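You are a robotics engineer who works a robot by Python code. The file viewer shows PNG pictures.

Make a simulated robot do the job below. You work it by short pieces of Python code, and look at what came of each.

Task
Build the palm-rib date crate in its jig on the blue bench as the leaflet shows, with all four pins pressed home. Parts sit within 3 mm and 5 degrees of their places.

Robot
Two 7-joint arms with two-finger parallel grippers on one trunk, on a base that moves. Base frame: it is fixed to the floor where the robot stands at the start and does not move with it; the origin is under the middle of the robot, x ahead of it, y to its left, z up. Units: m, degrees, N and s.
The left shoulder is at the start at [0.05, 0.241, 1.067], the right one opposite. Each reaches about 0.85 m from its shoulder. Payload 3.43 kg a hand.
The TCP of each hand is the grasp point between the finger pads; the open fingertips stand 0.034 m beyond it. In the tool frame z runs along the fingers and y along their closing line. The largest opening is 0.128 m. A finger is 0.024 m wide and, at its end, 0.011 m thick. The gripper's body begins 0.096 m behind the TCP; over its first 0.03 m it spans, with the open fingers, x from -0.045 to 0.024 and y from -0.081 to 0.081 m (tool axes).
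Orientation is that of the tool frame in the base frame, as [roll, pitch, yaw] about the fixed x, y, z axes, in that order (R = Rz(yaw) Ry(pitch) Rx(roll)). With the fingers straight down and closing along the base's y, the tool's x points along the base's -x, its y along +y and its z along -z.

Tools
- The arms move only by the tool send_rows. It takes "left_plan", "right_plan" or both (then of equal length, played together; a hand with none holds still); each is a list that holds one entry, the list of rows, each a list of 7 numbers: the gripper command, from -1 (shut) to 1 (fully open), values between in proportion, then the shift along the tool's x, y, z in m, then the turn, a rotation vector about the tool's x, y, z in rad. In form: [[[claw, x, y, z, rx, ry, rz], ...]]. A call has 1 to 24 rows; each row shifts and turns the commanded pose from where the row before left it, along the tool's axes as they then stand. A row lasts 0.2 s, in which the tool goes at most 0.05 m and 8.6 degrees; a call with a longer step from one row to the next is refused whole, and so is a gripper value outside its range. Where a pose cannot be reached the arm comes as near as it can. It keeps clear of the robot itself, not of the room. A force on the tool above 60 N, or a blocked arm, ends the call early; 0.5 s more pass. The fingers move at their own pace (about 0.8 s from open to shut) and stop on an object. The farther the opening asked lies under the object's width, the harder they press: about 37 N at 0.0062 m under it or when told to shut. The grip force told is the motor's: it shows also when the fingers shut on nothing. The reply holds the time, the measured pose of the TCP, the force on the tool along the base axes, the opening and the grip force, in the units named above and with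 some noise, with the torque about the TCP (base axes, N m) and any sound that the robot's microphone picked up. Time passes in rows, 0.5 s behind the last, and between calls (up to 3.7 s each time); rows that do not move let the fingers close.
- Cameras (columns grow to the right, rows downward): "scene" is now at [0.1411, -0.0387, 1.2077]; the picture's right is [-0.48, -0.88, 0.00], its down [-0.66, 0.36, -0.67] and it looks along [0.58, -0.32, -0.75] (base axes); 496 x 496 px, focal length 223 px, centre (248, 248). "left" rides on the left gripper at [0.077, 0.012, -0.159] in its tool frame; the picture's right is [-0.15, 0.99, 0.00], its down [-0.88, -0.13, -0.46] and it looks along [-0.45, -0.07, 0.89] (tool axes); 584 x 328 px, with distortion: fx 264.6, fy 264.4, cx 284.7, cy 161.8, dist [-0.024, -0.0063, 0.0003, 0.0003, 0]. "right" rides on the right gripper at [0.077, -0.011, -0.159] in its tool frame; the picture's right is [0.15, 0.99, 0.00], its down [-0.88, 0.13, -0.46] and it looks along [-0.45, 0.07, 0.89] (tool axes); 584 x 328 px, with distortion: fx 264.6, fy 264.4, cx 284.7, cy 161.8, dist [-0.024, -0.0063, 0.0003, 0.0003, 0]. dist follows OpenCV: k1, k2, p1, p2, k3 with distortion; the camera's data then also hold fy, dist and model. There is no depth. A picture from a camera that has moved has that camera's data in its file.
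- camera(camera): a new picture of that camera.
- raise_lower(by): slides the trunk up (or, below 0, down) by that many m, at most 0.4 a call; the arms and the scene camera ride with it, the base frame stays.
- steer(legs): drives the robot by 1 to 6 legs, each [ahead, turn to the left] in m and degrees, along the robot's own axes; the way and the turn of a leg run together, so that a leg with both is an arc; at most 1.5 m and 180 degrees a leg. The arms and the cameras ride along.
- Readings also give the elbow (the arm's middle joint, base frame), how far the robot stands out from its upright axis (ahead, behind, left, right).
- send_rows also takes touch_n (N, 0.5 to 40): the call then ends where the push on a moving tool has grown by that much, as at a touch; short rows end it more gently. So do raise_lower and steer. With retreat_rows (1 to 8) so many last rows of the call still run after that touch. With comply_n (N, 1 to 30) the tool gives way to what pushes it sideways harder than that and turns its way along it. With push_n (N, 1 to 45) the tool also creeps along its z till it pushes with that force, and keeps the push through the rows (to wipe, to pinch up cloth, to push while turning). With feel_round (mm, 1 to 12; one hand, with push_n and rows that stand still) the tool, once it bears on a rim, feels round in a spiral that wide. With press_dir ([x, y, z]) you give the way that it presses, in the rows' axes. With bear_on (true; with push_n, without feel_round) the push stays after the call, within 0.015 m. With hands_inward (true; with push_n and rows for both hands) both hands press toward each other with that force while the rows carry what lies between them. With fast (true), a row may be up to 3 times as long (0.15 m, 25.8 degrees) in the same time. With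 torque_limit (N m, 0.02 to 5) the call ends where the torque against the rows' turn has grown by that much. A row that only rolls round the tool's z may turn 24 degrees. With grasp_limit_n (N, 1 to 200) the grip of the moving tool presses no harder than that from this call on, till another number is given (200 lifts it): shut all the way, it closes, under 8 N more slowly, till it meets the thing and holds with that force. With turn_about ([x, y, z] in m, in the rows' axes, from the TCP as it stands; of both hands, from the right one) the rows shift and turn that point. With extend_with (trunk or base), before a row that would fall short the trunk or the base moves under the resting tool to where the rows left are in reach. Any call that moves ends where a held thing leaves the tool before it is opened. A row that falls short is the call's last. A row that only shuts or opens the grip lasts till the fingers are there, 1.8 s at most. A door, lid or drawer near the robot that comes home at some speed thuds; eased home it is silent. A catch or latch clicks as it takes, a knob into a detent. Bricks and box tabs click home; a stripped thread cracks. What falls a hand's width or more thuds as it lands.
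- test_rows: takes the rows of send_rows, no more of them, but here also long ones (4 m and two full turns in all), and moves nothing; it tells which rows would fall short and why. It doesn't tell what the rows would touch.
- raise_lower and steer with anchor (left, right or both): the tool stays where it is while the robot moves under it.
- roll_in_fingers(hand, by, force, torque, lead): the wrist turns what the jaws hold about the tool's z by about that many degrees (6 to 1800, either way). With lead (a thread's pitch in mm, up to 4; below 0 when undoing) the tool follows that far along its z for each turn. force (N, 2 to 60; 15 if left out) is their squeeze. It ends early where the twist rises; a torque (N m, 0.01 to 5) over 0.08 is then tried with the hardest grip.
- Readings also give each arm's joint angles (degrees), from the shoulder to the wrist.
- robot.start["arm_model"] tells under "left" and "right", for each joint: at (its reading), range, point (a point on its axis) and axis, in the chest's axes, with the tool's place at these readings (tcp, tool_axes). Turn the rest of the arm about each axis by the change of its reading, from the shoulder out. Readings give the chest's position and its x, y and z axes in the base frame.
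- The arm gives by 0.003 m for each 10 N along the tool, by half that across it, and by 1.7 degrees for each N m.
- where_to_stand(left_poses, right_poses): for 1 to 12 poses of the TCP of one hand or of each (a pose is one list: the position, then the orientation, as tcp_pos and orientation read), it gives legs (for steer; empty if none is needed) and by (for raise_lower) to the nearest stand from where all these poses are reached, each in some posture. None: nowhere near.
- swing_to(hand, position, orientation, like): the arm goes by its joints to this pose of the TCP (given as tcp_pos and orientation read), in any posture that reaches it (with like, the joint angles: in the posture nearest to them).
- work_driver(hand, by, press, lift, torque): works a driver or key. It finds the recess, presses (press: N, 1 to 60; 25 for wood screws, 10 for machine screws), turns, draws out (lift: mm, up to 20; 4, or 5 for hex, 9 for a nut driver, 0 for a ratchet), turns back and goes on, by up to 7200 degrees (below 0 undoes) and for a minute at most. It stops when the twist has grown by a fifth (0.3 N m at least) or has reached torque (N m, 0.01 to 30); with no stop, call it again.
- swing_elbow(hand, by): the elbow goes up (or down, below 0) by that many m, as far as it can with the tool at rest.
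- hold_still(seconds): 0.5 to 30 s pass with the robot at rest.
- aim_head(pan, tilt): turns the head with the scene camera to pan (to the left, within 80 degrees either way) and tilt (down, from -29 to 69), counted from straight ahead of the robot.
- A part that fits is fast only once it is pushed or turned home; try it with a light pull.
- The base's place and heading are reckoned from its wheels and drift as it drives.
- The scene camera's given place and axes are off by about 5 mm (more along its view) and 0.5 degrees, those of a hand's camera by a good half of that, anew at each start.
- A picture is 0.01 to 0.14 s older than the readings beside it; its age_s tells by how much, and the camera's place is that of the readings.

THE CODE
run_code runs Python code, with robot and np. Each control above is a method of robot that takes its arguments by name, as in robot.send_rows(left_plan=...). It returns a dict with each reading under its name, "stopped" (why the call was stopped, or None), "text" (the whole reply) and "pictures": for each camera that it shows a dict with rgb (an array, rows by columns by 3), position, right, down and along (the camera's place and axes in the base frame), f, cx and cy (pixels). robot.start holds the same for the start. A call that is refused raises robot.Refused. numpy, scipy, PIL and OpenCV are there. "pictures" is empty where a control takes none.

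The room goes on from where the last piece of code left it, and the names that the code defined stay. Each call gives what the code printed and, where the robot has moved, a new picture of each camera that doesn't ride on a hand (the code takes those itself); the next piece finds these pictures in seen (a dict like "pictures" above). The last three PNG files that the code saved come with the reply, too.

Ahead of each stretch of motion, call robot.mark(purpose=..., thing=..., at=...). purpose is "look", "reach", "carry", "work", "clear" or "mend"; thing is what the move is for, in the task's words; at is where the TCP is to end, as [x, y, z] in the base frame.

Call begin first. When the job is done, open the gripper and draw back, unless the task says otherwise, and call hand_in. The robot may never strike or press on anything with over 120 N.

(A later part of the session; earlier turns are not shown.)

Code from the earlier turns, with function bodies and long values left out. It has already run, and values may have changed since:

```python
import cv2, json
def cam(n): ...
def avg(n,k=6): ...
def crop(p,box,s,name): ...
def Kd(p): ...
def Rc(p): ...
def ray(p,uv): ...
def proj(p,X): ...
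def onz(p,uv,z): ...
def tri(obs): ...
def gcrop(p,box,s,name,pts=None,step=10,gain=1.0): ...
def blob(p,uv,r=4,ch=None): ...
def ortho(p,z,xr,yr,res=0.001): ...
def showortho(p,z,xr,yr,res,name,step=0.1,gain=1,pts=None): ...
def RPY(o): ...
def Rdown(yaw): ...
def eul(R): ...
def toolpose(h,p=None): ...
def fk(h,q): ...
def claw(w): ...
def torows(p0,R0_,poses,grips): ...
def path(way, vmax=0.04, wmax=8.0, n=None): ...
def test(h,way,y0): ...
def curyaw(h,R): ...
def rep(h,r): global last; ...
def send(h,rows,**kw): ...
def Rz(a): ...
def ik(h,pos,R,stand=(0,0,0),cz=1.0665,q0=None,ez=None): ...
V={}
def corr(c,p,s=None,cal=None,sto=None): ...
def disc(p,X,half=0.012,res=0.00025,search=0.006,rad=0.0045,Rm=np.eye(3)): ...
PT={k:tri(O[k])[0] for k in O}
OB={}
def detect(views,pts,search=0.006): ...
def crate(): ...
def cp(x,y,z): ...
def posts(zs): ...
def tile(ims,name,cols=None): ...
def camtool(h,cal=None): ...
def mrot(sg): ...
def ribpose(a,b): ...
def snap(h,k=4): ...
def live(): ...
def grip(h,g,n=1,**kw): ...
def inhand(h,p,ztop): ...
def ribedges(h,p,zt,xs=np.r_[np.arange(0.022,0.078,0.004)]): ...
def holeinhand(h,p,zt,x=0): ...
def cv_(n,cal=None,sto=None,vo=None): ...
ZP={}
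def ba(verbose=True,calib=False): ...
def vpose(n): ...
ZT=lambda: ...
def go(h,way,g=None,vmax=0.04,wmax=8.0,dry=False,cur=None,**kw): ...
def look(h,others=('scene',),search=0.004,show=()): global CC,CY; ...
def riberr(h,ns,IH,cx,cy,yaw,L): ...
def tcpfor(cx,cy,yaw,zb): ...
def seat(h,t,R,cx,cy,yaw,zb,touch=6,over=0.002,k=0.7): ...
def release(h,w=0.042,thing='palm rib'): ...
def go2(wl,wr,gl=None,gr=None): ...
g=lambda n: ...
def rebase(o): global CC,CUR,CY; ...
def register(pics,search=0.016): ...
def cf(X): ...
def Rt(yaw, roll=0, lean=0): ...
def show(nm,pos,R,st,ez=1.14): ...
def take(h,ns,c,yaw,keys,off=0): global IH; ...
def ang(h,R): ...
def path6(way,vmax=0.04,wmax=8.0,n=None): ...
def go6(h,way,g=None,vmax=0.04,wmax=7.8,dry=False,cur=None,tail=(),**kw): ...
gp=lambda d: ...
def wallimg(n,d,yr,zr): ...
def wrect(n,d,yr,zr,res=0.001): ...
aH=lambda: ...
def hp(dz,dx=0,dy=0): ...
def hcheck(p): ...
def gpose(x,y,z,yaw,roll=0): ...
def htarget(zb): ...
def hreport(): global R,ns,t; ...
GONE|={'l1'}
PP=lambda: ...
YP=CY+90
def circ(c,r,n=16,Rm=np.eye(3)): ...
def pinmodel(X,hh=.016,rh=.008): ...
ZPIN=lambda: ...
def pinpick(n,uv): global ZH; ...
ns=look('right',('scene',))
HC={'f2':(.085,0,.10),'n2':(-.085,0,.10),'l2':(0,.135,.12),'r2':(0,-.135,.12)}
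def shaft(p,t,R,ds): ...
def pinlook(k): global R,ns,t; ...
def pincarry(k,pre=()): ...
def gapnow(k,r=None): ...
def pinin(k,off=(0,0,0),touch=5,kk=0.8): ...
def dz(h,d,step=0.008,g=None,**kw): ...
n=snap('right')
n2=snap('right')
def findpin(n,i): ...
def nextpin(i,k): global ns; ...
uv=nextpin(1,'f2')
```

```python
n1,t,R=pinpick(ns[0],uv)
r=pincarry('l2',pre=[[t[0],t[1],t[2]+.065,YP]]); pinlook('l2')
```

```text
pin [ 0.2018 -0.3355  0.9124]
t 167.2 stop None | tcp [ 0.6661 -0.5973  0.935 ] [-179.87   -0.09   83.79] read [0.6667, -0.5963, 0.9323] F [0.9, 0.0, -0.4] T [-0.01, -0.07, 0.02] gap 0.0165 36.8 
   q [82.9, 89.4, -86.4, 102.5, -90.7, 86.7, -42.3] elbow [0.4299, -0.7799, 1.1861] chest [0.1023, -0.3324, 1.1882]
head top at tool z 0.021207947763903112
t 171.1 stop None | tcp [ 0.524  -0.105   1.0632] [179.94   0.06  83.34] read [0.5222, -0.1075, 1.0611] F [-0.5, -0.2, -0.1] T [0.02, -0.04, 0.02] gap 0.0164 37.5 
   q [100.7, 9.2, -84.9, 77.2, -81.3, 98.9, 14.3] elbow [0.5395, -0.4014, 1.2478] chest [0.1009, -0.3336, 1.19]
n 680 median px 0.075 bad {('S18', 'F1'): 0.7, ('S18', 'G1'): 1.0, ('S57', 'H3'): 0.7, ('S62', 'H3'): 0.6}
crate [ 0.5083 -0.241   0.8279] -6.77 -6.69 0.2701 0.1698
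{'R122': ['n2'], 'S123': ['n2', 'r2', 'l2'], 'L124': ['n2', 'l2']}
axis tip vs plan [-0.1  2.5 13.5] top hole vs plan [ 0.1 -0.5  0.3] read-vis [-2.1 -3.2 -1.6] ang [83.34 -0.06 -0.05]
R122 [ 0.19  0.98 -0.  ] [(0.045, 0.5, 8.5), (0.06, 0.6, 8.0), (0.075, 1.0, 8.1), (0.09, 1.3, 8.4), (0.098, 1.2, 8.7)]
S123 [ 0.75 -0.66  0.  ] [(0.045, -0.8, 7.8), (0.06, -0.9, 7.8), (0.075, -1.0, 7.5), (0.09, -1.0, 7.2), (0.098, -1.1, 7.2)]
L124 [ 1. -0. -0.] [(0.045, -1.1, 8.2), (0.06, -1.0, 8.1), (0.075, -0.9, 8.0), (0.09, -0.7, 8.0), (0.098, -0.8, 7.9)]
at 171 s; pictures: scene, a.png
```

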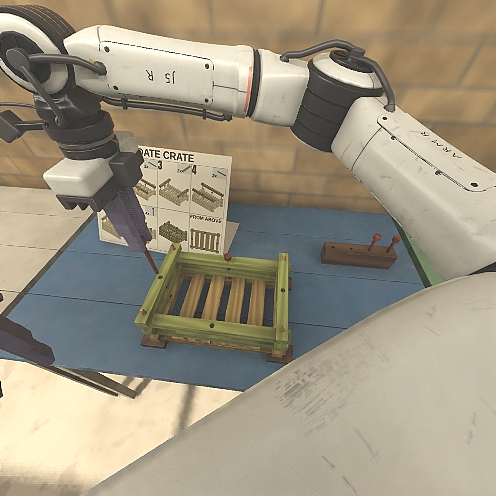

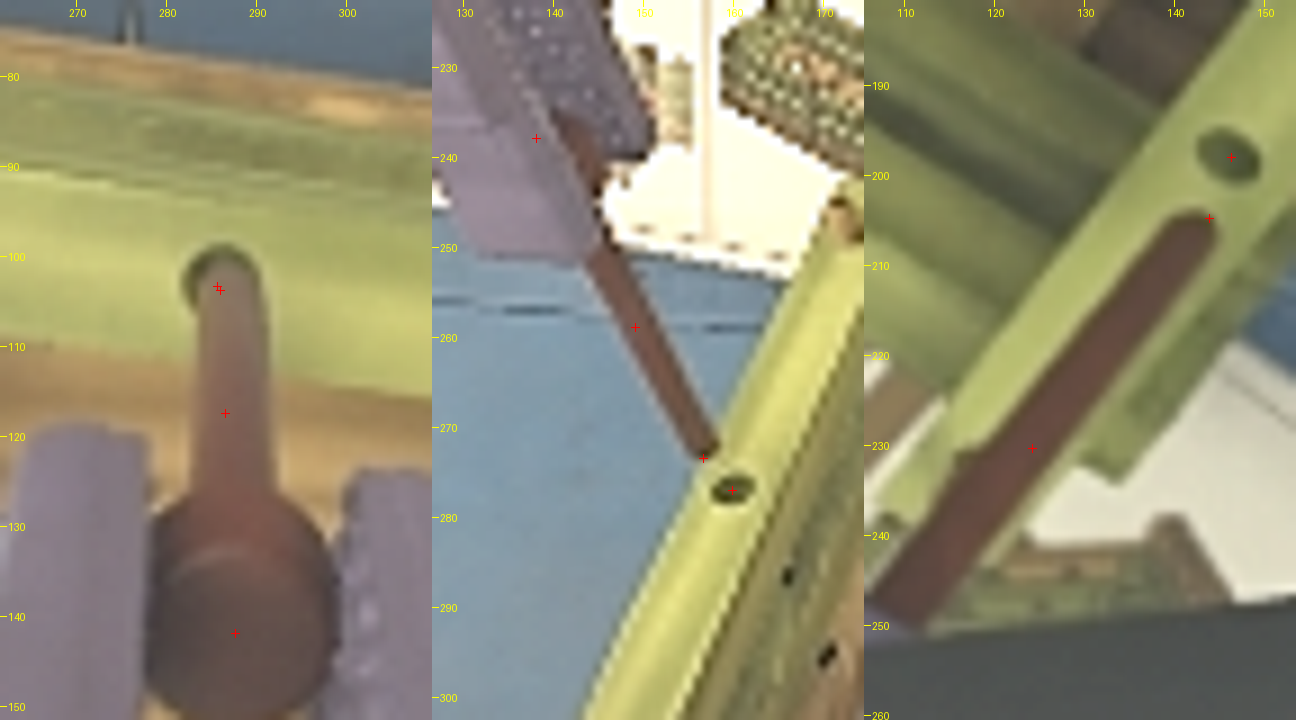

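```python
r=pinin('l2',(-.0008,.0007),touch=11)
s=snap('scene');n=snap('right');l=snap('left')
tile([gcrop(V[s][2],(125,235,195,315),8,'x.jpg'),gcrop(V[n][2],(250,90,320,170),8,'x.jpg',gain=1.4)],'a.png')
```

```text
t 174.7 stop stopped in row 8 (right hand): the force on the tool changed by as much as was asked; the commanded pose now lies on the row's line, as far along as the tool got | tcp [ 0.5225 -0.1086  0.9962] [179.86   0.14  83.32] read [0.5238, -0.1086, 0.9954] F [-0.4, -0.7, -4.0] T [-0.02, 0.0, 0.0] gap 0.0164 37.6 
   q [94.7, 10.8, -88.6, 81.2, -85.8, 93.1, 15.8] elbow [0.55, -0.409, 1.2144] chest [0.1011, -0.3334, 1.1899]
head over rib mm 40.6 []
at 175 s; pictures: scene, a.png
```

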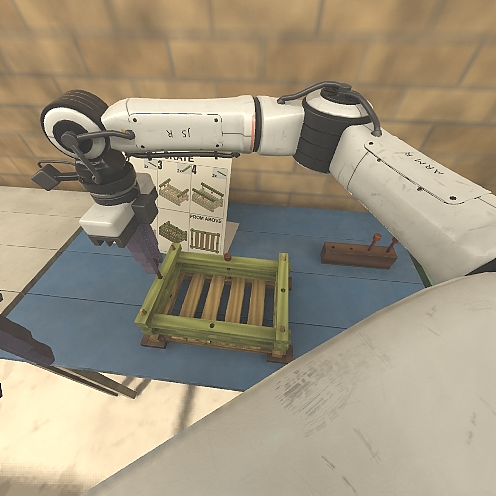

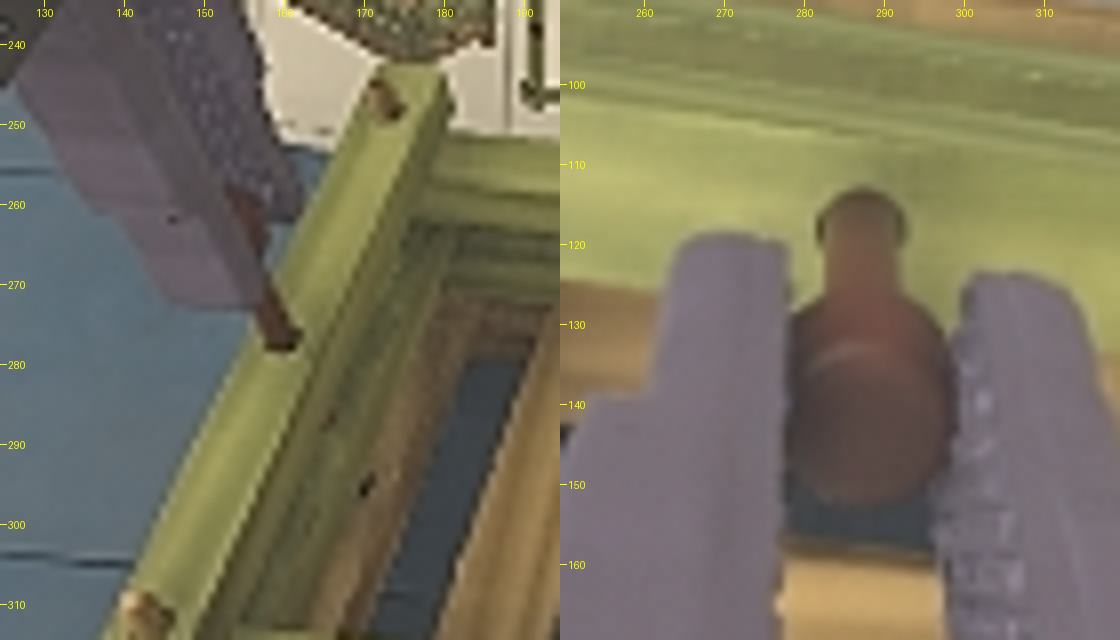

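```python
def press(k):
    g=gapnow(k); f=last['right_force'][2]; hx,hy,hz=HC[k]
    robot.mark(purpose='work',thing='pin',at=[*map(float,cp(hx,hy,ZT()+hz+.016+ZH))])
    r=dz('right',-(g+.0006+(26-f)/1700),step=0.005,touch_n=min(40,34-f)); gapnow(k); return r
r=press('l2')
n=snap('right'); gcrop(V[n][2],(250,90,320,170),8,'a.png',gain=1.4)
```

```text
head over rib mm 40.6 []
t 177.4 stop None | tcp [ 0.5244 -0.108   0.9558] [179.75  -0.24  83.28] read [0.5235, -0.1094, 0.953] F [-0.1, -2.9, 27.3] T [-0.21, 0.13, 0.02] gap 0.0164 37.6 
   q [90.7, 10.8, -91.1, 81.2, -89.3, 89.1, 15.6] elbow [0.5486, -0.41, 1.1907] chest [0.0997, -0.334, 1.1898]
head over rib mm -0.8 []
at 177 s; pictures: scene, a.png
```

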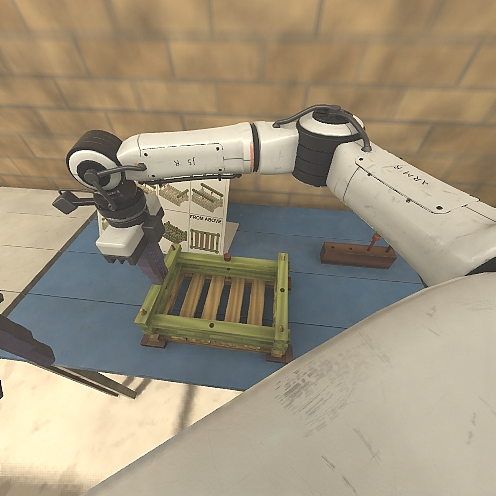

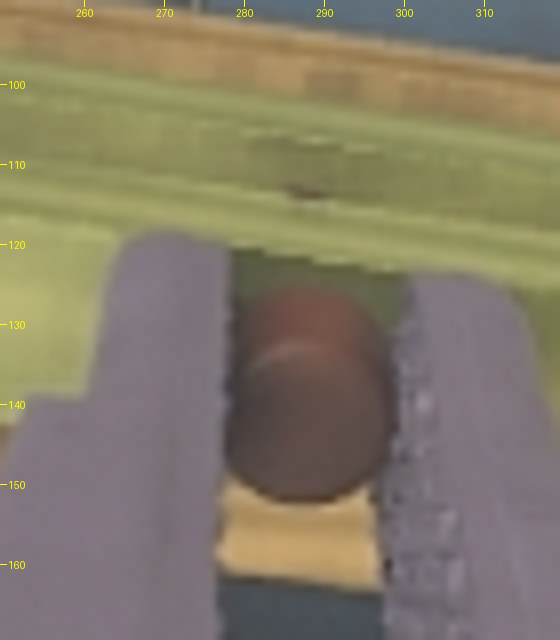

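```python
r=robot.hold_still(seconds=0.7); rep('right',r); gapnow('l2')
```

```text
t 178.1 stop None | tcp [ 0.5244 -0.108   0.9558] [179.77  -0.24  83.28] read [0.5235, -0.1094, 0.953] F [1.0, -2.1, 27.0] T [-0.26, 0.17, 0.01] gap 0.0164 37.1 
   q [90.7, 10.8, -91.1, 81.2, -89.2, 89.1, 15.6] elbow [0.5486, -0.41, 1.1907] chest [0.0998, -0.334, 1.1894]
head over rib mm -0.8 []
at 178 s; pictures: scene
```

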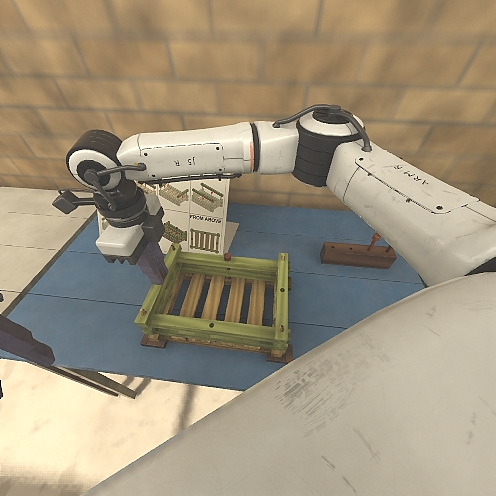

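```python
r=dz('right',-0.004,step=0.002,touch_n=15); gapnow('l2'); print([k for k in r if k not in robot.start])
n=snap('right'); gcrop(V[n][2],(250,90,320,170),8,'a.png',gain=1.4)
l=snap('left'); gcrop(V[l][2],(100,140,200,235),8,'b.png',gain=1.8)
```

```text
t 178.7 stop None | tcp [ 0.5244 -0.1079  0.9558] [179.78  -0.24  83.28] read [0.5236, -0.1094, 0.953] F [0.5, -3.7, 32.7] T [-0.29, 0.2, 0.06] gap 0.0164 36.9 
   q [90.7, 10.8, -91.1, 81.1, -89.2, 89.1, 15.5] elbow [0.5491, -0.4057, 1.1944] chest [0.0994, -0.3342, 1.1896]
head over rib mm -0.8 []
["right joints allow a turn about the tool's z of"]
at 179 s; pictures: scene, a.png, b.png
```

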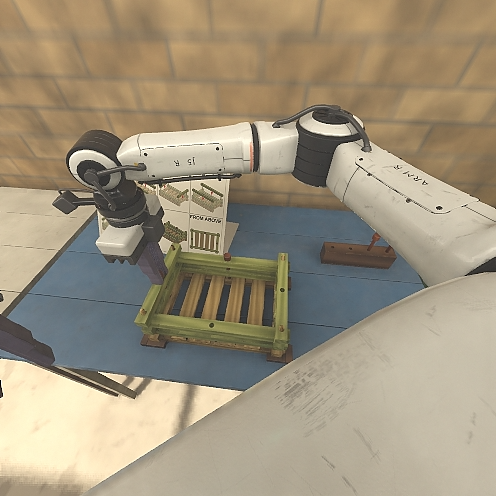

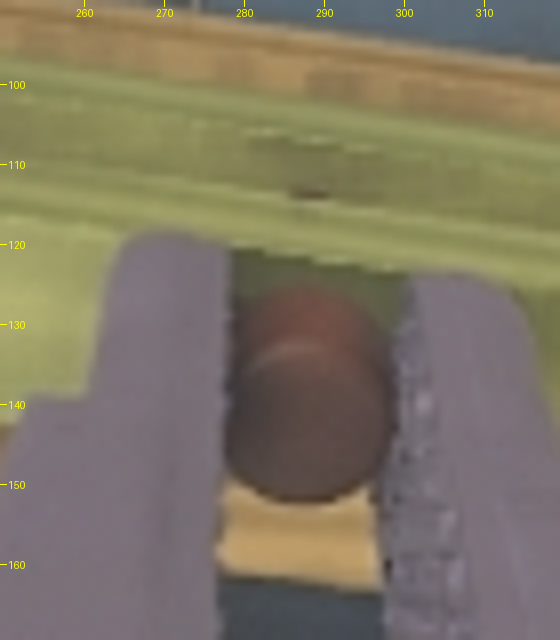

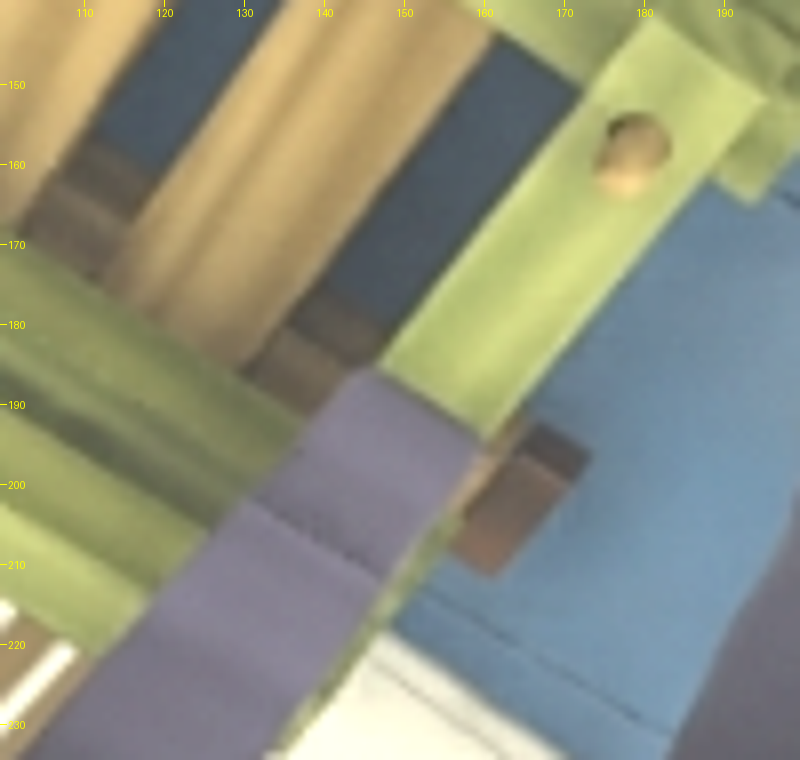

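```python
r=dz('right',-0.006,step=0.002,touch_n=15); gapnow('l2')
n=snap('right'); gcrop(V[n][2],(250,90,320,170),8,'a.png',gain=1.4); s0=snap('scene'); l0=snap('left')
```

```text
t 179.6 stop None | tcp [ 0.5244 -0.1079  0.9557] [179.77  -0.24  83.28] read [0.5236, -0.1093, 0.9529] F [0.7, -5.3, 43.2] T [-0.43, 0.3, 0.0] gap 0.0164 37.6 
   q [90.6, 10.7, -91.1, 80.8, -89.3, 89.1, 15.4] elbow [0.549, -0.4093, 1.1945] chest [0.0999, -0.334, 1.1902]
head over rib mm -0.9 []
at 180 s; pictures: scene, a.png
```

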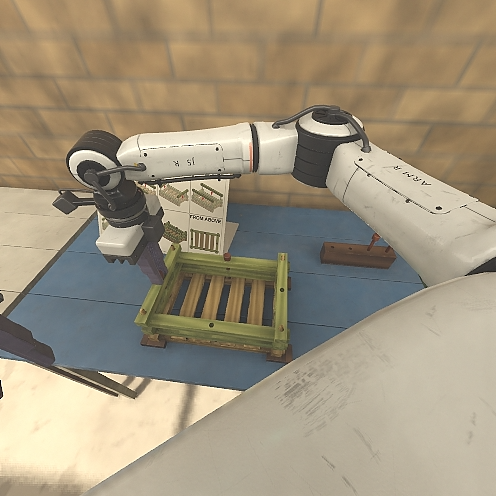

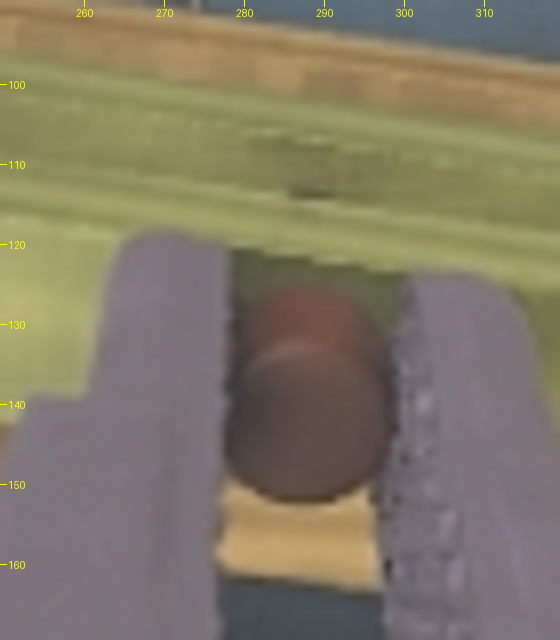

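```python
r=dz('right',0.030,step=0.006); gapnow('l2')
n2=snap('right'); s1=snap('scene'); l1=snap('left')
tile([gcrop(V[n][2],(100,60,420,220),4,'x.jpg',gain=1.4,step=20),gcrop(V[n2][2],(100,60,420,220),4,'x.jpg',gain=1.4,step=20)],'a.png',1)
tile([gcrop(V[s0][2],(120,235,210,360),6,'x.jpg'),gcrop(V[s1][2],(120,235,210,360),6,'x.jpg')],'b.png')
def shift(a,b,box):
    A,B=[cv2.GaussianBlur(V[v][2]['rgb'].astype(np.float32).mean(2),(0,0),.8)[box[1]:box[3],box[0]:box[2]] for v in(a,b)]
    W=np.eye(2,3,dtype=np.float32); cv2.findTransformECC(A,B,W,cv2.MOTION_TRANSLATION,(3,60,1e-5),None,1); return W[:,2].round(2)
print('scene: crate corner',shift(s0,s1,(130,296,160,330)),'jig',shift(s0,s1,(135,341,170,352)),'left cam: rib end',shift(l0,l1,(165,138,200,175)),'jig',shift(l0,l1,(205,100,235,130)),'hand: rib',shift(n,n2,(180,90,235,150)))
```

```text
t 181.0 stop None | tcp [ 0.5233 -0.1078  0.9591] [179.93   0.22  83.29] read [0.5241, -0.109, 0.9589] F [-0.4, -0.6, -4.9] T [-0.07, 0.09, -0.02] gap 0.0164 37.2 
   q [91.3, 10.8, -90.7, 81.4, -88.6, 89.9, 15.8] elbow [0.5479, -0.4079, 1.1953] chest [0.1031, -0.3321, 1.1886]
head over rib mm 3.9 []
scene: crate corner [-0.21 -0.4 ] jig [-0.01 -0.06] left cam: rib end [-2.52 -0.73] jig [-0.24 -1.07] hand: rib [0.12 0.27]
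at 181 s; pictures: scene, a.png, b.png
```

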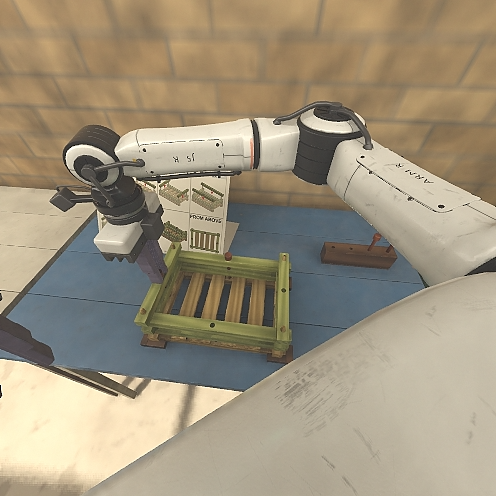

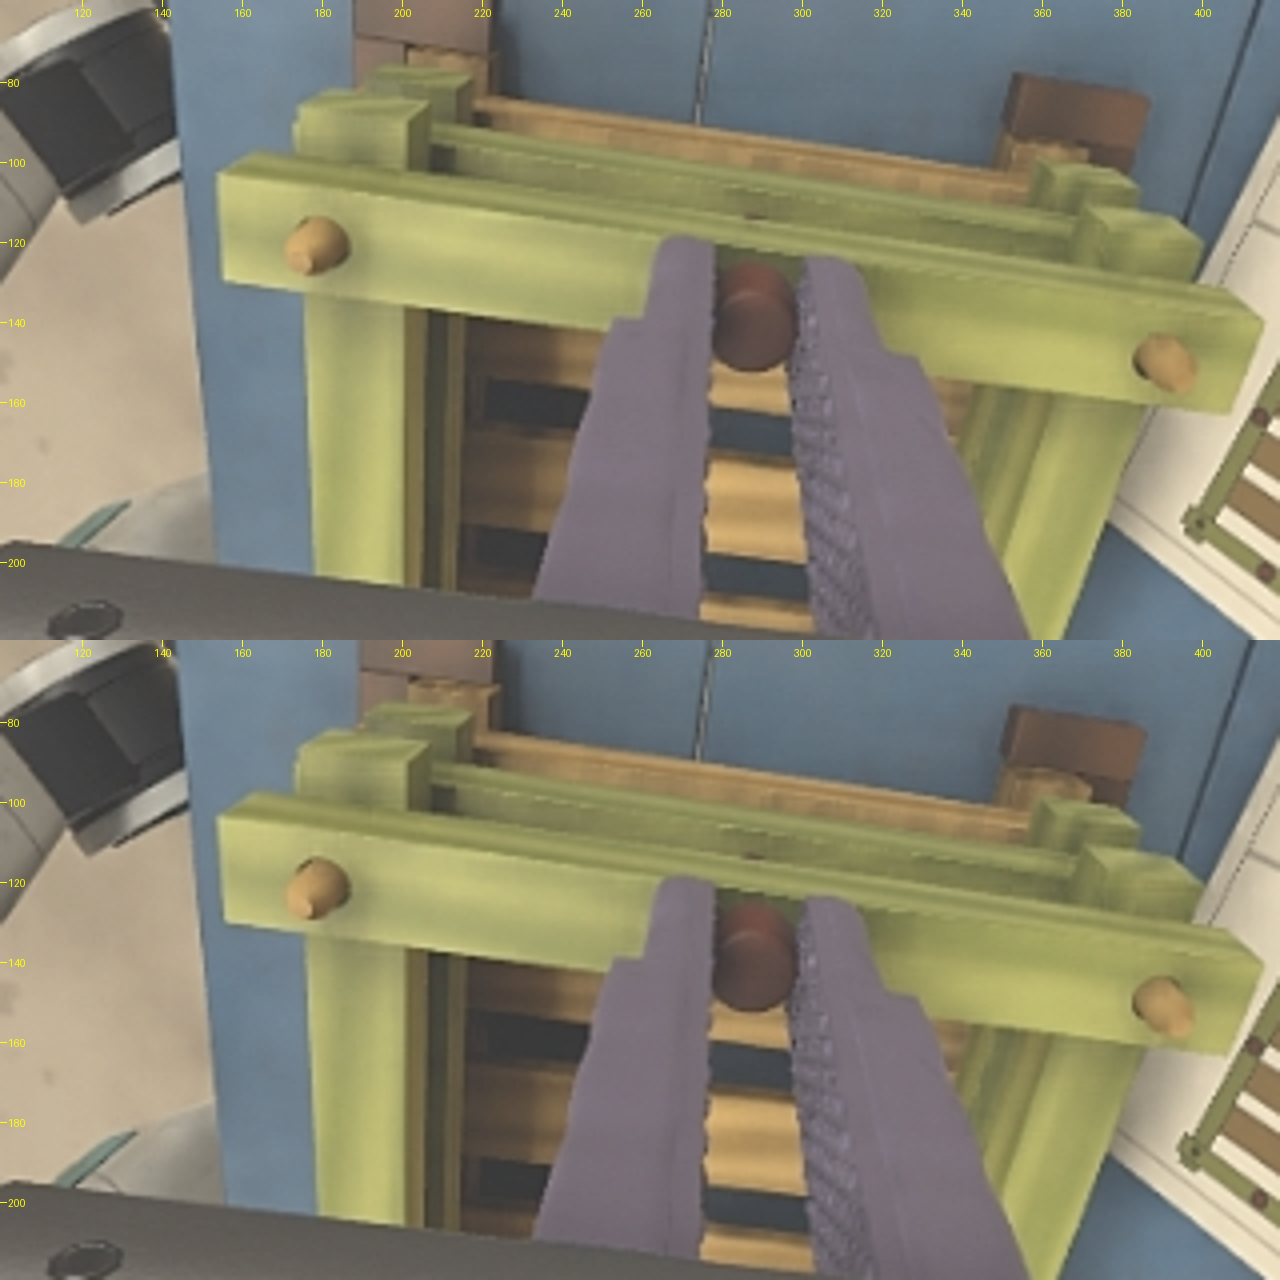

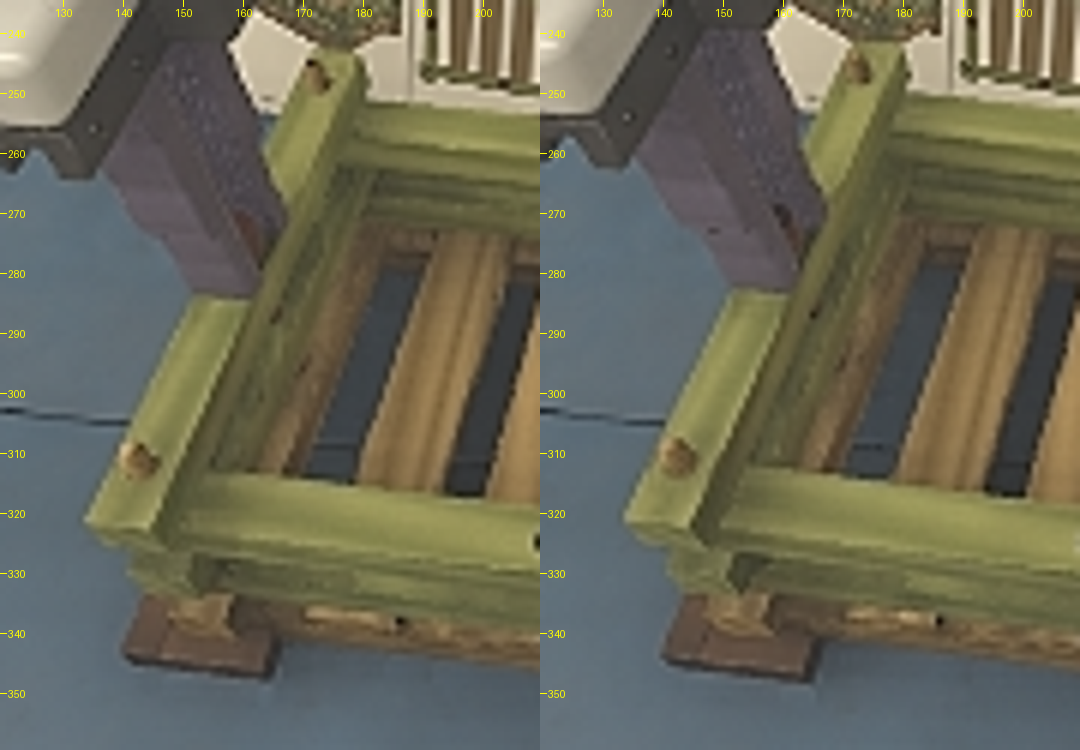

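```python
ct=camtool('right')
def ends(v,z):
    rgb=V[v][2]['rgb'].astype(np.float32); out=[]
    for sg in(-1,1):
        ys=sg*np.arange(.098,.112,.00005); G=np.stack(np.meshgrid(np.linspace(-.006,.006,13),ys,[z],indexing='ij'),-1)[:,:,0]; uv=proj(ct,G).astype(np.float32)
        c=cv2.GaussianBlur(cv2.remap(rgb,uv[...,0],uv[...,1],cv2.INTER_CUBIC).mean(0)[None],(0,0),10)[0]; out.append(ys[np.linalg.norm(np.gradient(c,axis=0),axis=1).argmax()])
    return np.round(np.array(out)*1000,2),round((out[1]-out[0])*1000,2)
for z in(.034,.036,.038): print(z,ends(n,z),ends(n2,z))
# length of a short rib on the bench, for reference
p=cv_('L14'); rgb=p['rgb'].astype(np.float32); ax=(PT['A3']-PT['A1'])/np.linalg.norm(PT['A3']-PT['A1']); lat=np.cross([0,0,1],ax); o=[]
for sg in(-1,1):
    ys=sg*np.arange(.098,.112,.00005); G=PT['A2']+ys[None,:,None]*ax+np.linspace(-.006,.006,13)[:,None,None]*lat; uv=proj(p,G).astype(np.float32)
    c=cv2.GaussianBlur(cv2.remap(rgb,uv[...,0],uv[...,1],cv2.INTER_CUBIC).mean(0)[None],(0,0),10)[0]; o.append(ys[np.linalg.norm(np.gradient(c,axis=0),axis=1).argmax()])
print('ref',o)
rs=[v for v in V if v[0]=='R' and int(v[1:])>103]; print([(v,toolpose('right',V[v][2])[0][2].round(4)) for v in rs])
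for v in rs: print(v,shift('R121' if int(v[1:])>120 else 'R104',v,(281,129,295,138)) if v!='R118' else '')
tile([gcrop(V[v][2],(268,115,308,160),10,'x.jpg',gain=1.8,step=5,pts=proj(ct,np.array([[.0085,0,z] for z in(.0215,.034,.0375)]))) for v in('R107','R117','R122',n)],'a.png',2)
```

```text
0.034 (array([-109.55,  108.25]), np.float64(217.8)) (array([-102.95,  105.9 ]), np.float64(208.85))
0.036 (array([-110.5,  109.6]), np.float64(220.1)) (array([-103.85,  107.25]), np.float64(211.1))
0.038 (array([-104.95,  110.9 ]), np.float64(215.85)) (array([-104.75,  108.6 ]), np.float64(213.35))
ref [np.float64(-0.10464999999999927), np.float64(0.10464999999999927)]
[('R104', np.float64(0.9346)), ('R105', np.float64(1.0006)), ('R107', np.float64(1.0432)), ('R111', np.float64(0.9809)), ('R114', np.float64(0.9391)), ('R116', np.float64(0.9354)), ('R117', np.float64(0.9353)), ('R118', np.float64(0.959)), ('R121', np.float64(0.935)), ('R122', np.float64(1.0632)), ('R126', np.float64(0.9962)), ('R128', np.float64(0.9558)), ('R129', np.float64(0.9558)), ('R131', np.float64(0.9557)), ('R134', np.float64(0.9591))]
R104 [-0.  0.]
Traceback (most recent call last):
  File "code81", line 17, in <module>
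    for v in rs: print(v,shift('R121' if int(v[1:])>120 else 'R104',v,(281,129,295,138)) if v!='R118' else '')
                         ~~~~~^^^^^^^^^^^^^^^^^^^^^^^^^^^^^^^^^^^^^^^^^^^^^^^^^^^^^^^^^^
  File "code80", line 8, in shift
    W=np.eye(2,3,dtype=np.float32); cv2.findTransformECC(A,B,W,cv2.MOTION_TRANSLATION,(3,60,1e-5),None,1); return W[:,2].round(2)
                                    ~~~~~~~~~~~~~~~~~~~~^^^^^^^^^^^^^^^^^^^^^^^^^^^^^^^^^^^^^^^^^^^^^^^^^
cv2.error: OpenCV(4.12.0) /io/opencv/modules/video/src/ecc.cpp:574: error: (-7:Iterations do not converge) NaN encountered. in function 'findTransformECC'
at 181 s; pictures: none, as the robot has not moved
```

```python
robot.mark(purpose='mend',thing='pin',at=[*map(float,cp(0,.135,0.959))])
r=dz('right',-0.0065,step=0.0025); z0=(toolpose('right')[0][2]+r['right_tcp_pos'][2])/2
r=send('right',[[claw(.024),0,0,0,0,0,0],[claw(.024),0,0,-.004,0,0,0],[claw(.024),0,0,0,0,0,0],[-1,0,0,0,0,0,0]])
z1=(toolpose('right')[0][2]+r['right_tcp_pos'][2])/2; print('rose',z1-z0); ZH+=z1-z0
assert .014<r['right_finger_gap']<.02
r=dz('right',-0.016,step=0.003,touch_n=34); gapnow('l2')
n=snap('right'); gcrop(V[n][2],(250,90,320,170),8,'a.png',gain=1.4)
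```

```text
t 181.8 stop None | tcp [ 0.5244 -0.1083  0.9554] [179.94  -0.16  83.31] read [0.5234, -0.108, 0.9549] F [0.9, 1.9, 0.8] T [0.07, 0.04, -0.05] gap 0.0164 36.8 
   q [90.8, 11.1, -91.0, 81.8, -89.2, 89.1, 15.9] elbow [0.5496, -0.4105, 1.1922] chest [0.1029, -0.3319, 1.1889]
t 183.2 stop None | tcp [ 0.5239 -0.1082  0.9566] [179.89   0.25  83.24] read [0.5221, -0.1091, 0.9572] F [0.1, 0.2, 0.4] T [0.01, 0.01, -0.03] gap 0.0165 37.3 
   q [91.1, 10.8, -90.9, 81.5, -88.9, 89.7, 15.9] elbow [0.5514, -0.4088, 1.1983] chest [0.1029, -0.3321, 1.1888]
rose 0.0017275801532117274
t 184.6 stop None | tcp [ 0.5241 -0.1068  0.9547] [179.73   0.12  83.14] read [0.5233, -0.1091, 0.9545] F [0.0, -3.2, 25.7] T [-0.22, 0.17, 0.01] gap 0.0164 36.6 
   q [90.7, 10.7, -91.0, 81.1, -89.2, 89.4, 15.6] elbow [0.5484, -0.4064, 1.1936] chest [0.1007, -0.3342, 1.1904]
head over rib mm -2.3 ['heard: snap']
at 185 s; pictures: scene, a.png
```

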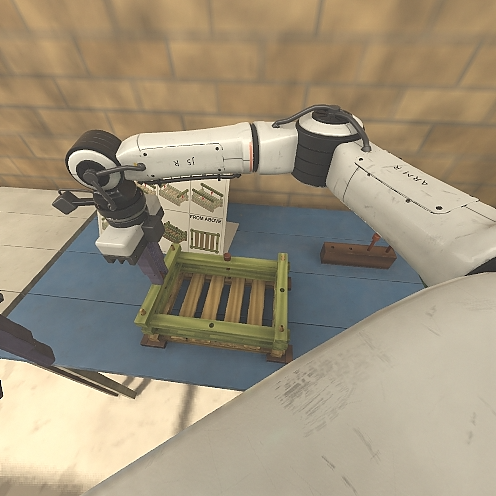

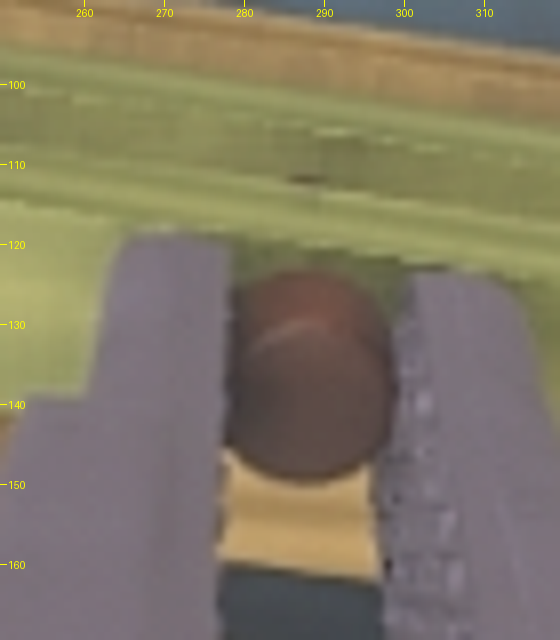

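```python
def lightpull(k):
    hx,hy,hz=HC[k]; robot.mark(purpose='work',thing='pin',at=[*map(float,cp(hx,hy,ZT()+hz+.014+ZH))])
    r=dz('right',(last['right_force'][2]+3.5)/1820,step=0.006); g=gapnow(k); return r
r=lightpull('l2')
assert r['right_force'][2]<-1.5
uv=nextpin(2,'l2')
```

```text
t 186.0 stop None | tcp [ 0.5237 -0.1075  0.9575] [179.94   0.56  83.26] read [0.5226, -0.1082, 0.9555] F [-0.9, -2.4, -0.6] T [-0.18, 0.08, -0.01] gap 0.0164 37.4 
   q [91.1, 10.4, -90.9, 80.9, -88.7, 90.1, 15.6] elbow [0.5501, -0.405, 1.1963] chest [0.1019, -0.3326, 1.1892]
head over rib mm -0.4 []
Traceback (most recent call last):
  File "code83", line 6, in <module>
    assert r['right_force'][2]<-1.5
           ^^^^^^^^^^^^^^^^^^^^^^^^
AssertionError
at 186 s; pictures: scene
```

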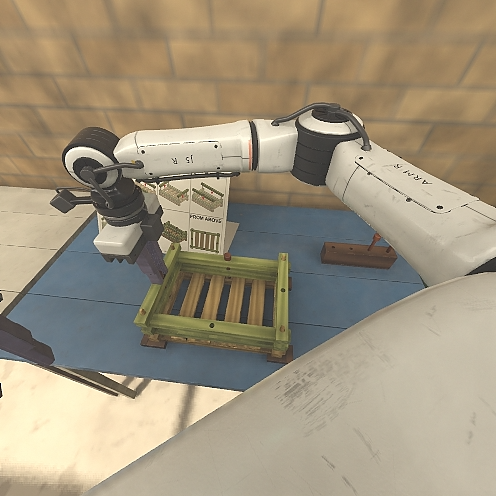

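```python
r=dz('right',0.002); gapnow('l2'); n2=snap('right')
print('rib in hand picture',shift(n,n2,(160,95,235,150)),shift(n,n2,(340,115,410,165)),[ends(n2,z)[1] for z in(.034,.036,.038)])
tile([gcrop(V[n][2],(100,60,420,220),4,'x.jpg',gain=1.4,step=20),gcrop(V[n2][2],(100,60,420,220),4,'x.jpg',gain=1.4,step=20)],'a.png',1)
```

```text
t 186.5 stop None | tcp [ 0.5238 -0.107   0.96  ] [179.91   0.72  83.2 ] read [0.5224, -0.1087, 0.958] F [-1.8, -2.6, -1.9] T [-0.17, 0.07, 0.04] gap 0.0164 37.0 
   q [91.3, 10.4, -90.8, 80.9, -88.5, 90.3, 15.6] elbow [0.552, -0.4026, 1.1935] chest [0.1019, -0.3326, 1.1893]
head over rib mm 2.1 []
rib in hand picture [0.26 1.35] [-1.05  0.22] [np.float64(213.85), np.float64(216.15), np.float64(213.75)]
at 187 s; pictures: scene, a.png
```

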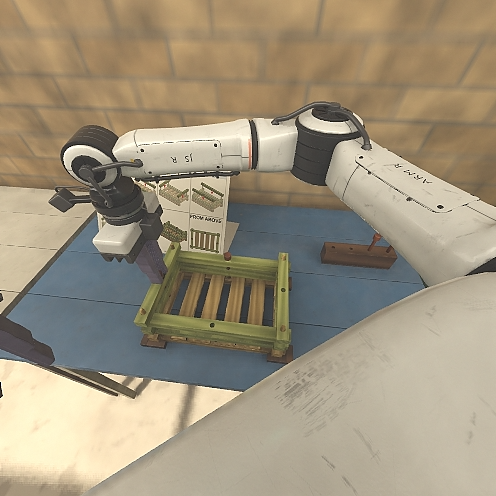

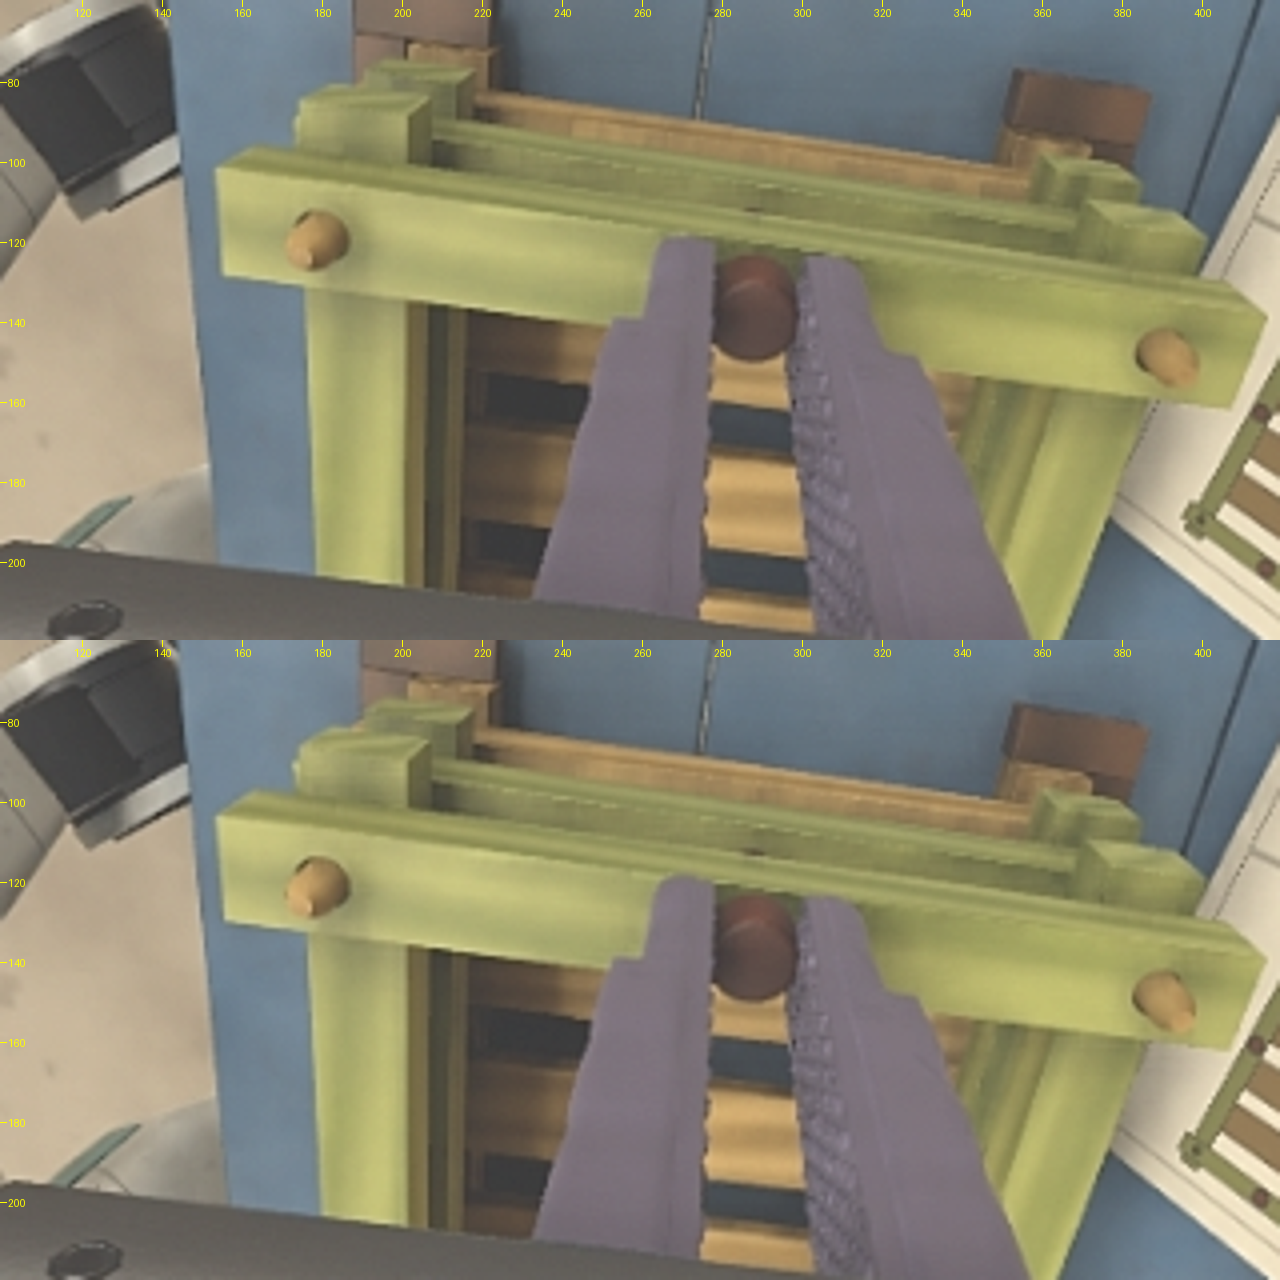

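```python
r=dz('right',-0.004,step=0.002); gapnow('l2')
uv=nextpin(2,'l2')
```

```text
t 187.2 stop None | tcp [ 0.5242 -0.1077  0.9545] [179.9    0.56  83.28] read [0.523, -0.1083, 0.9554] F [1.2, -2.1, 0.0] T [-0.19, 0.02, 0.04] gap 0.0164 37.1 
   q [91.0, 10.4, -91.0, 80.9, -88.9, 89.9, 15.7] elbow [0.5487, -0.4053, 1.1933] chest [0.102, -0.3325, 1.1893]
head over rib mm -1.9 []
t 192.4 stop None | tcp [ 0.663  -0.6482  0.9629] [179.92  -0.04  83.31] read [0.6613, -0.6488, 0.9612] F [-0.1, 0.3, 0.1] T [-0.01, -0.03, -0.01] gap 0.0362 0.0 
   q [86.7, 95.4, -85.4, 100.3, -89.4, 91.2, -49.9] elbow [0.4015, -0.8007, 1.1922] chest [0.1017, -0.3325, 1.1889]
n 683 median px 0.075 bad {('S18', 'F1'): 0.7, ('S18', 'G1'): 1.0, ('S57', 'H3'): 0.7, ('S62', 'H3'): 0.6}
crate [ 0.5084 -0.241   0.8279] -6.77 -6.68 0.2701 0.1698
{'R139': [], 'S140': ['n2', 'r2'], 'L141': ['n2']}
[array([ 0.0847, -0.0006,  0.8983]), array([-0.0857,  0.001 ,  0.898 ]), array([0.0001, 0.1345, 0.9183]), array([-0.0008, -0.1351,  0.918 ])]
pin 2 [ 0.2007 -0.386   0.9125] 0.041
at 192 s; pictures: scene, b.png, a.png
```

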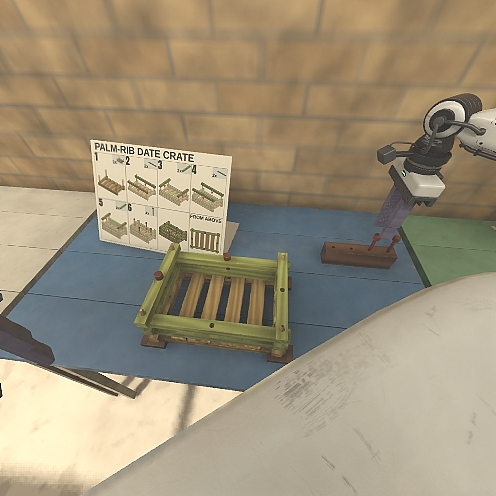

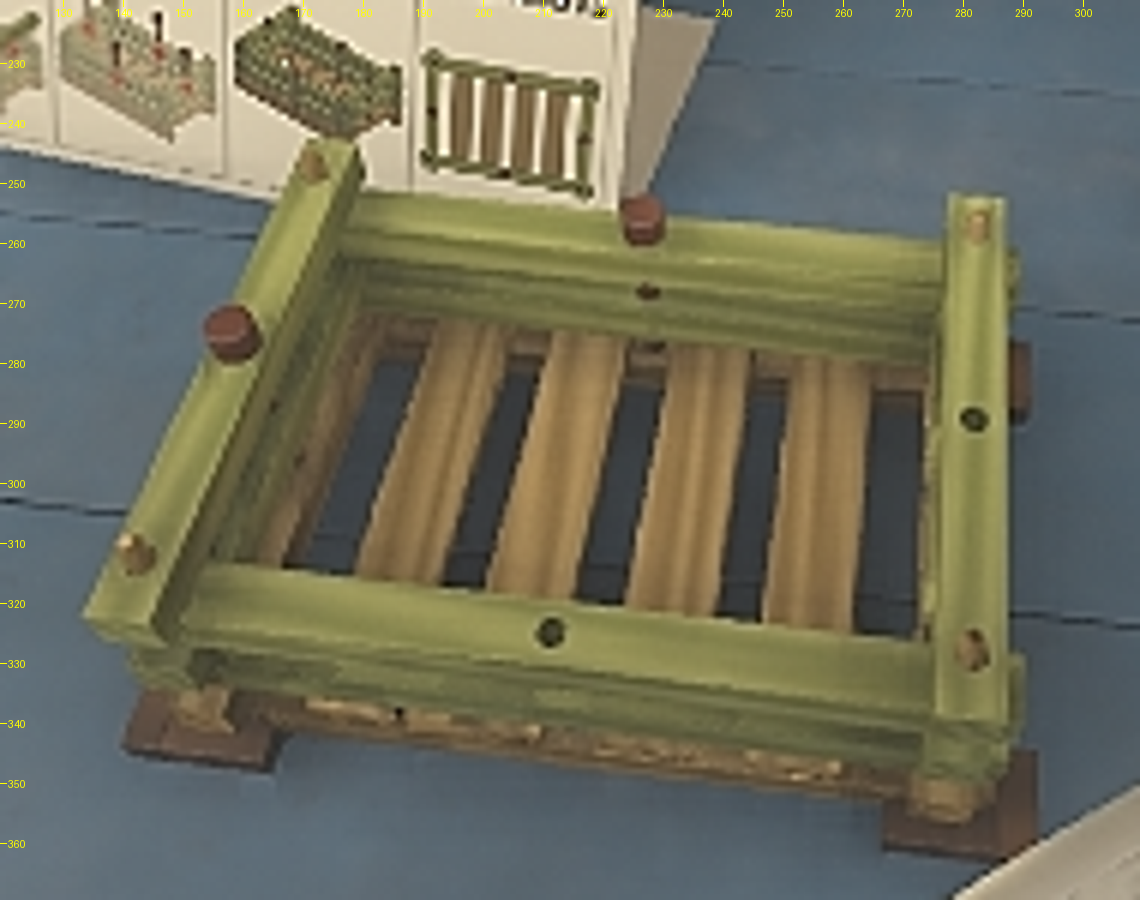

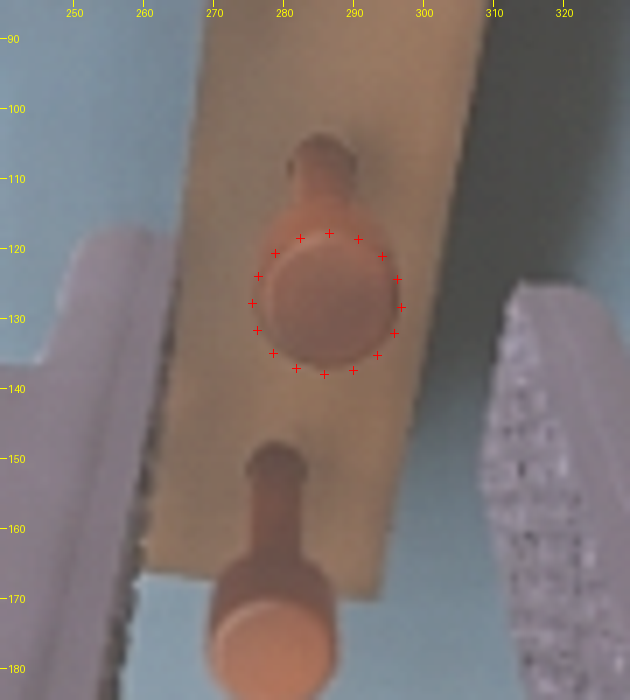

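```python
for nm,b in dict(leaflet=(110,165,215,235),farpin=(218,248,236,266),r=(274,282,292,298),n=(203,317,219,333),NL=(133,303,152,322)).items(): print(nm,shift('S119','S140',b),end=' ')
print()
for v in('S140','L141'):
    for k in('n2','r2'): OB.pop((v,k),None)
for a,b in(('n2','n3'),('r2','r3')):
    PT[b]=PT[a].copy(); ZP[b]=ZP[a]; GONE.add(a)
detect(['S140','L141'],['n3','r3'],0.004); ba(False)
for a,b in(('n2','n3'),('r2','r3')):
    d=cf(PT[b])-cf(PT[a]); HC[b]=(HC[a][0]+d[0],HC[a][1]+d[1],HC[a][2]); print(b,d*1000)
def pinpick(n,uv):
    global ZH
    p=cv_(n); X=onz(p,uv,ZPIN()); t,R=vpose(n)
    r=go6('right',[[X[0],X[1],X[2]+.0235,YP]],cur=(t,R),vmax=0.015,tail=[[-1,0,0,0,0,0,0]])
    assert not r['stopped'] and .014<r['right_finger_gap']<.02
    n=snap('right'); t,R=toolpose('right',V[n][2]); ZH=(t[2]+r['right_tcp_pos'][2])/2-X[2]; print('head top at tool z',ZH); return n,t,R
n1,t,R=pinpick(ns[0],uv)
r=pincarry('r3',pre=[[t[0],t[1],t[2]+.065,YP]]); pinlook('r3')
```

```text
leaflet [0.01 0.09] farpin [-0.2   0.02] r [-0.6  -0.38] n [-0.15 -0.05] NL [-0.29  0.42] 
n 683 median px 0.075 bad {('S18', 'F1'): 0.7, ('S18', 'G1'): 1.0, ('S57', 'H3'): 0.7, ('S62', 'H3'): 0.6}
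n3 [ 0.5535 -0.5371  0.015 ]
r3 [0.8176 0.2969 0.0094]
t 194.1 stop None | tcp [ 0.661  -0.6458  0.9342] [179.98   0.02  83.28] read [0.6596, -0.6492, 0.9341] F [0.4, 0.4, -0.7] T [0.02, 0.0, -0.02] gap 0.016 37.3 
   q [83.8, 95.5, -87.7, 100.8, -90.2, 86.0, -49.4] elbow [0.4015, -0.8007, 1.1922] chest [0.1017, -0.3326, 1.1889]
head top at tool z 0.021661055424061382
t 197.1 stop None | tcp [ 0.491  -0.3778  1.0674] [-179.95   -0.     83.13] read [0.4901, -0.3793, 1.0651] F [-1.3, 0.3, 0.1] T [0.01, 0.01, 0.01] gap 0.016 36.8 
   q [103.1, 59.9, -79.2, 130.5, -70.3, 102.2, 18.6] elbow [0.5307, -0.6673, 1.2321] chest [0.1017, -0.3326, 1.189]
n 686 median px 0.075 bad {('S18', 'F1'): 0.7, ('S18', 'G1'): 1.0, ('S57', 'H3'): 0.7, ('S62', 'H3'): 0.6}
crate [ 0.5083 -0.241   0.8279] -6.77 -6.69 0.2701 0.1698
{'R143': [], 'S144': ['n3', 'r3'], 'L145': ['n3']}
axis tip vs plan [-2.1 -3.2 17.8] top hole vs plan [-0.8 -0.2 -0. ] read-vis [-0.9 -1.5 -2.3] ang [83.13  0.05  0.  ]
R143 [ 0.19  0.98 -0.  ] [(0.045, 0.2, 7.9), (0.06, -0.1, 7.7), (0.075, 0.6, 9.1), (0.09, 0.4, 8.4), (0.098, 0.8, 8.2)]
S144 [ 0.98  0.18 -0.  ] [(0.045, 0.2, 7.7), (0.06, 0.4, 7.6), (0.075, 0.7, 7.0), (0.09, -0.0, 8.4), (0.098, -0.5, 9.9)]
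at 197 s; pictures: scene, a.png
```

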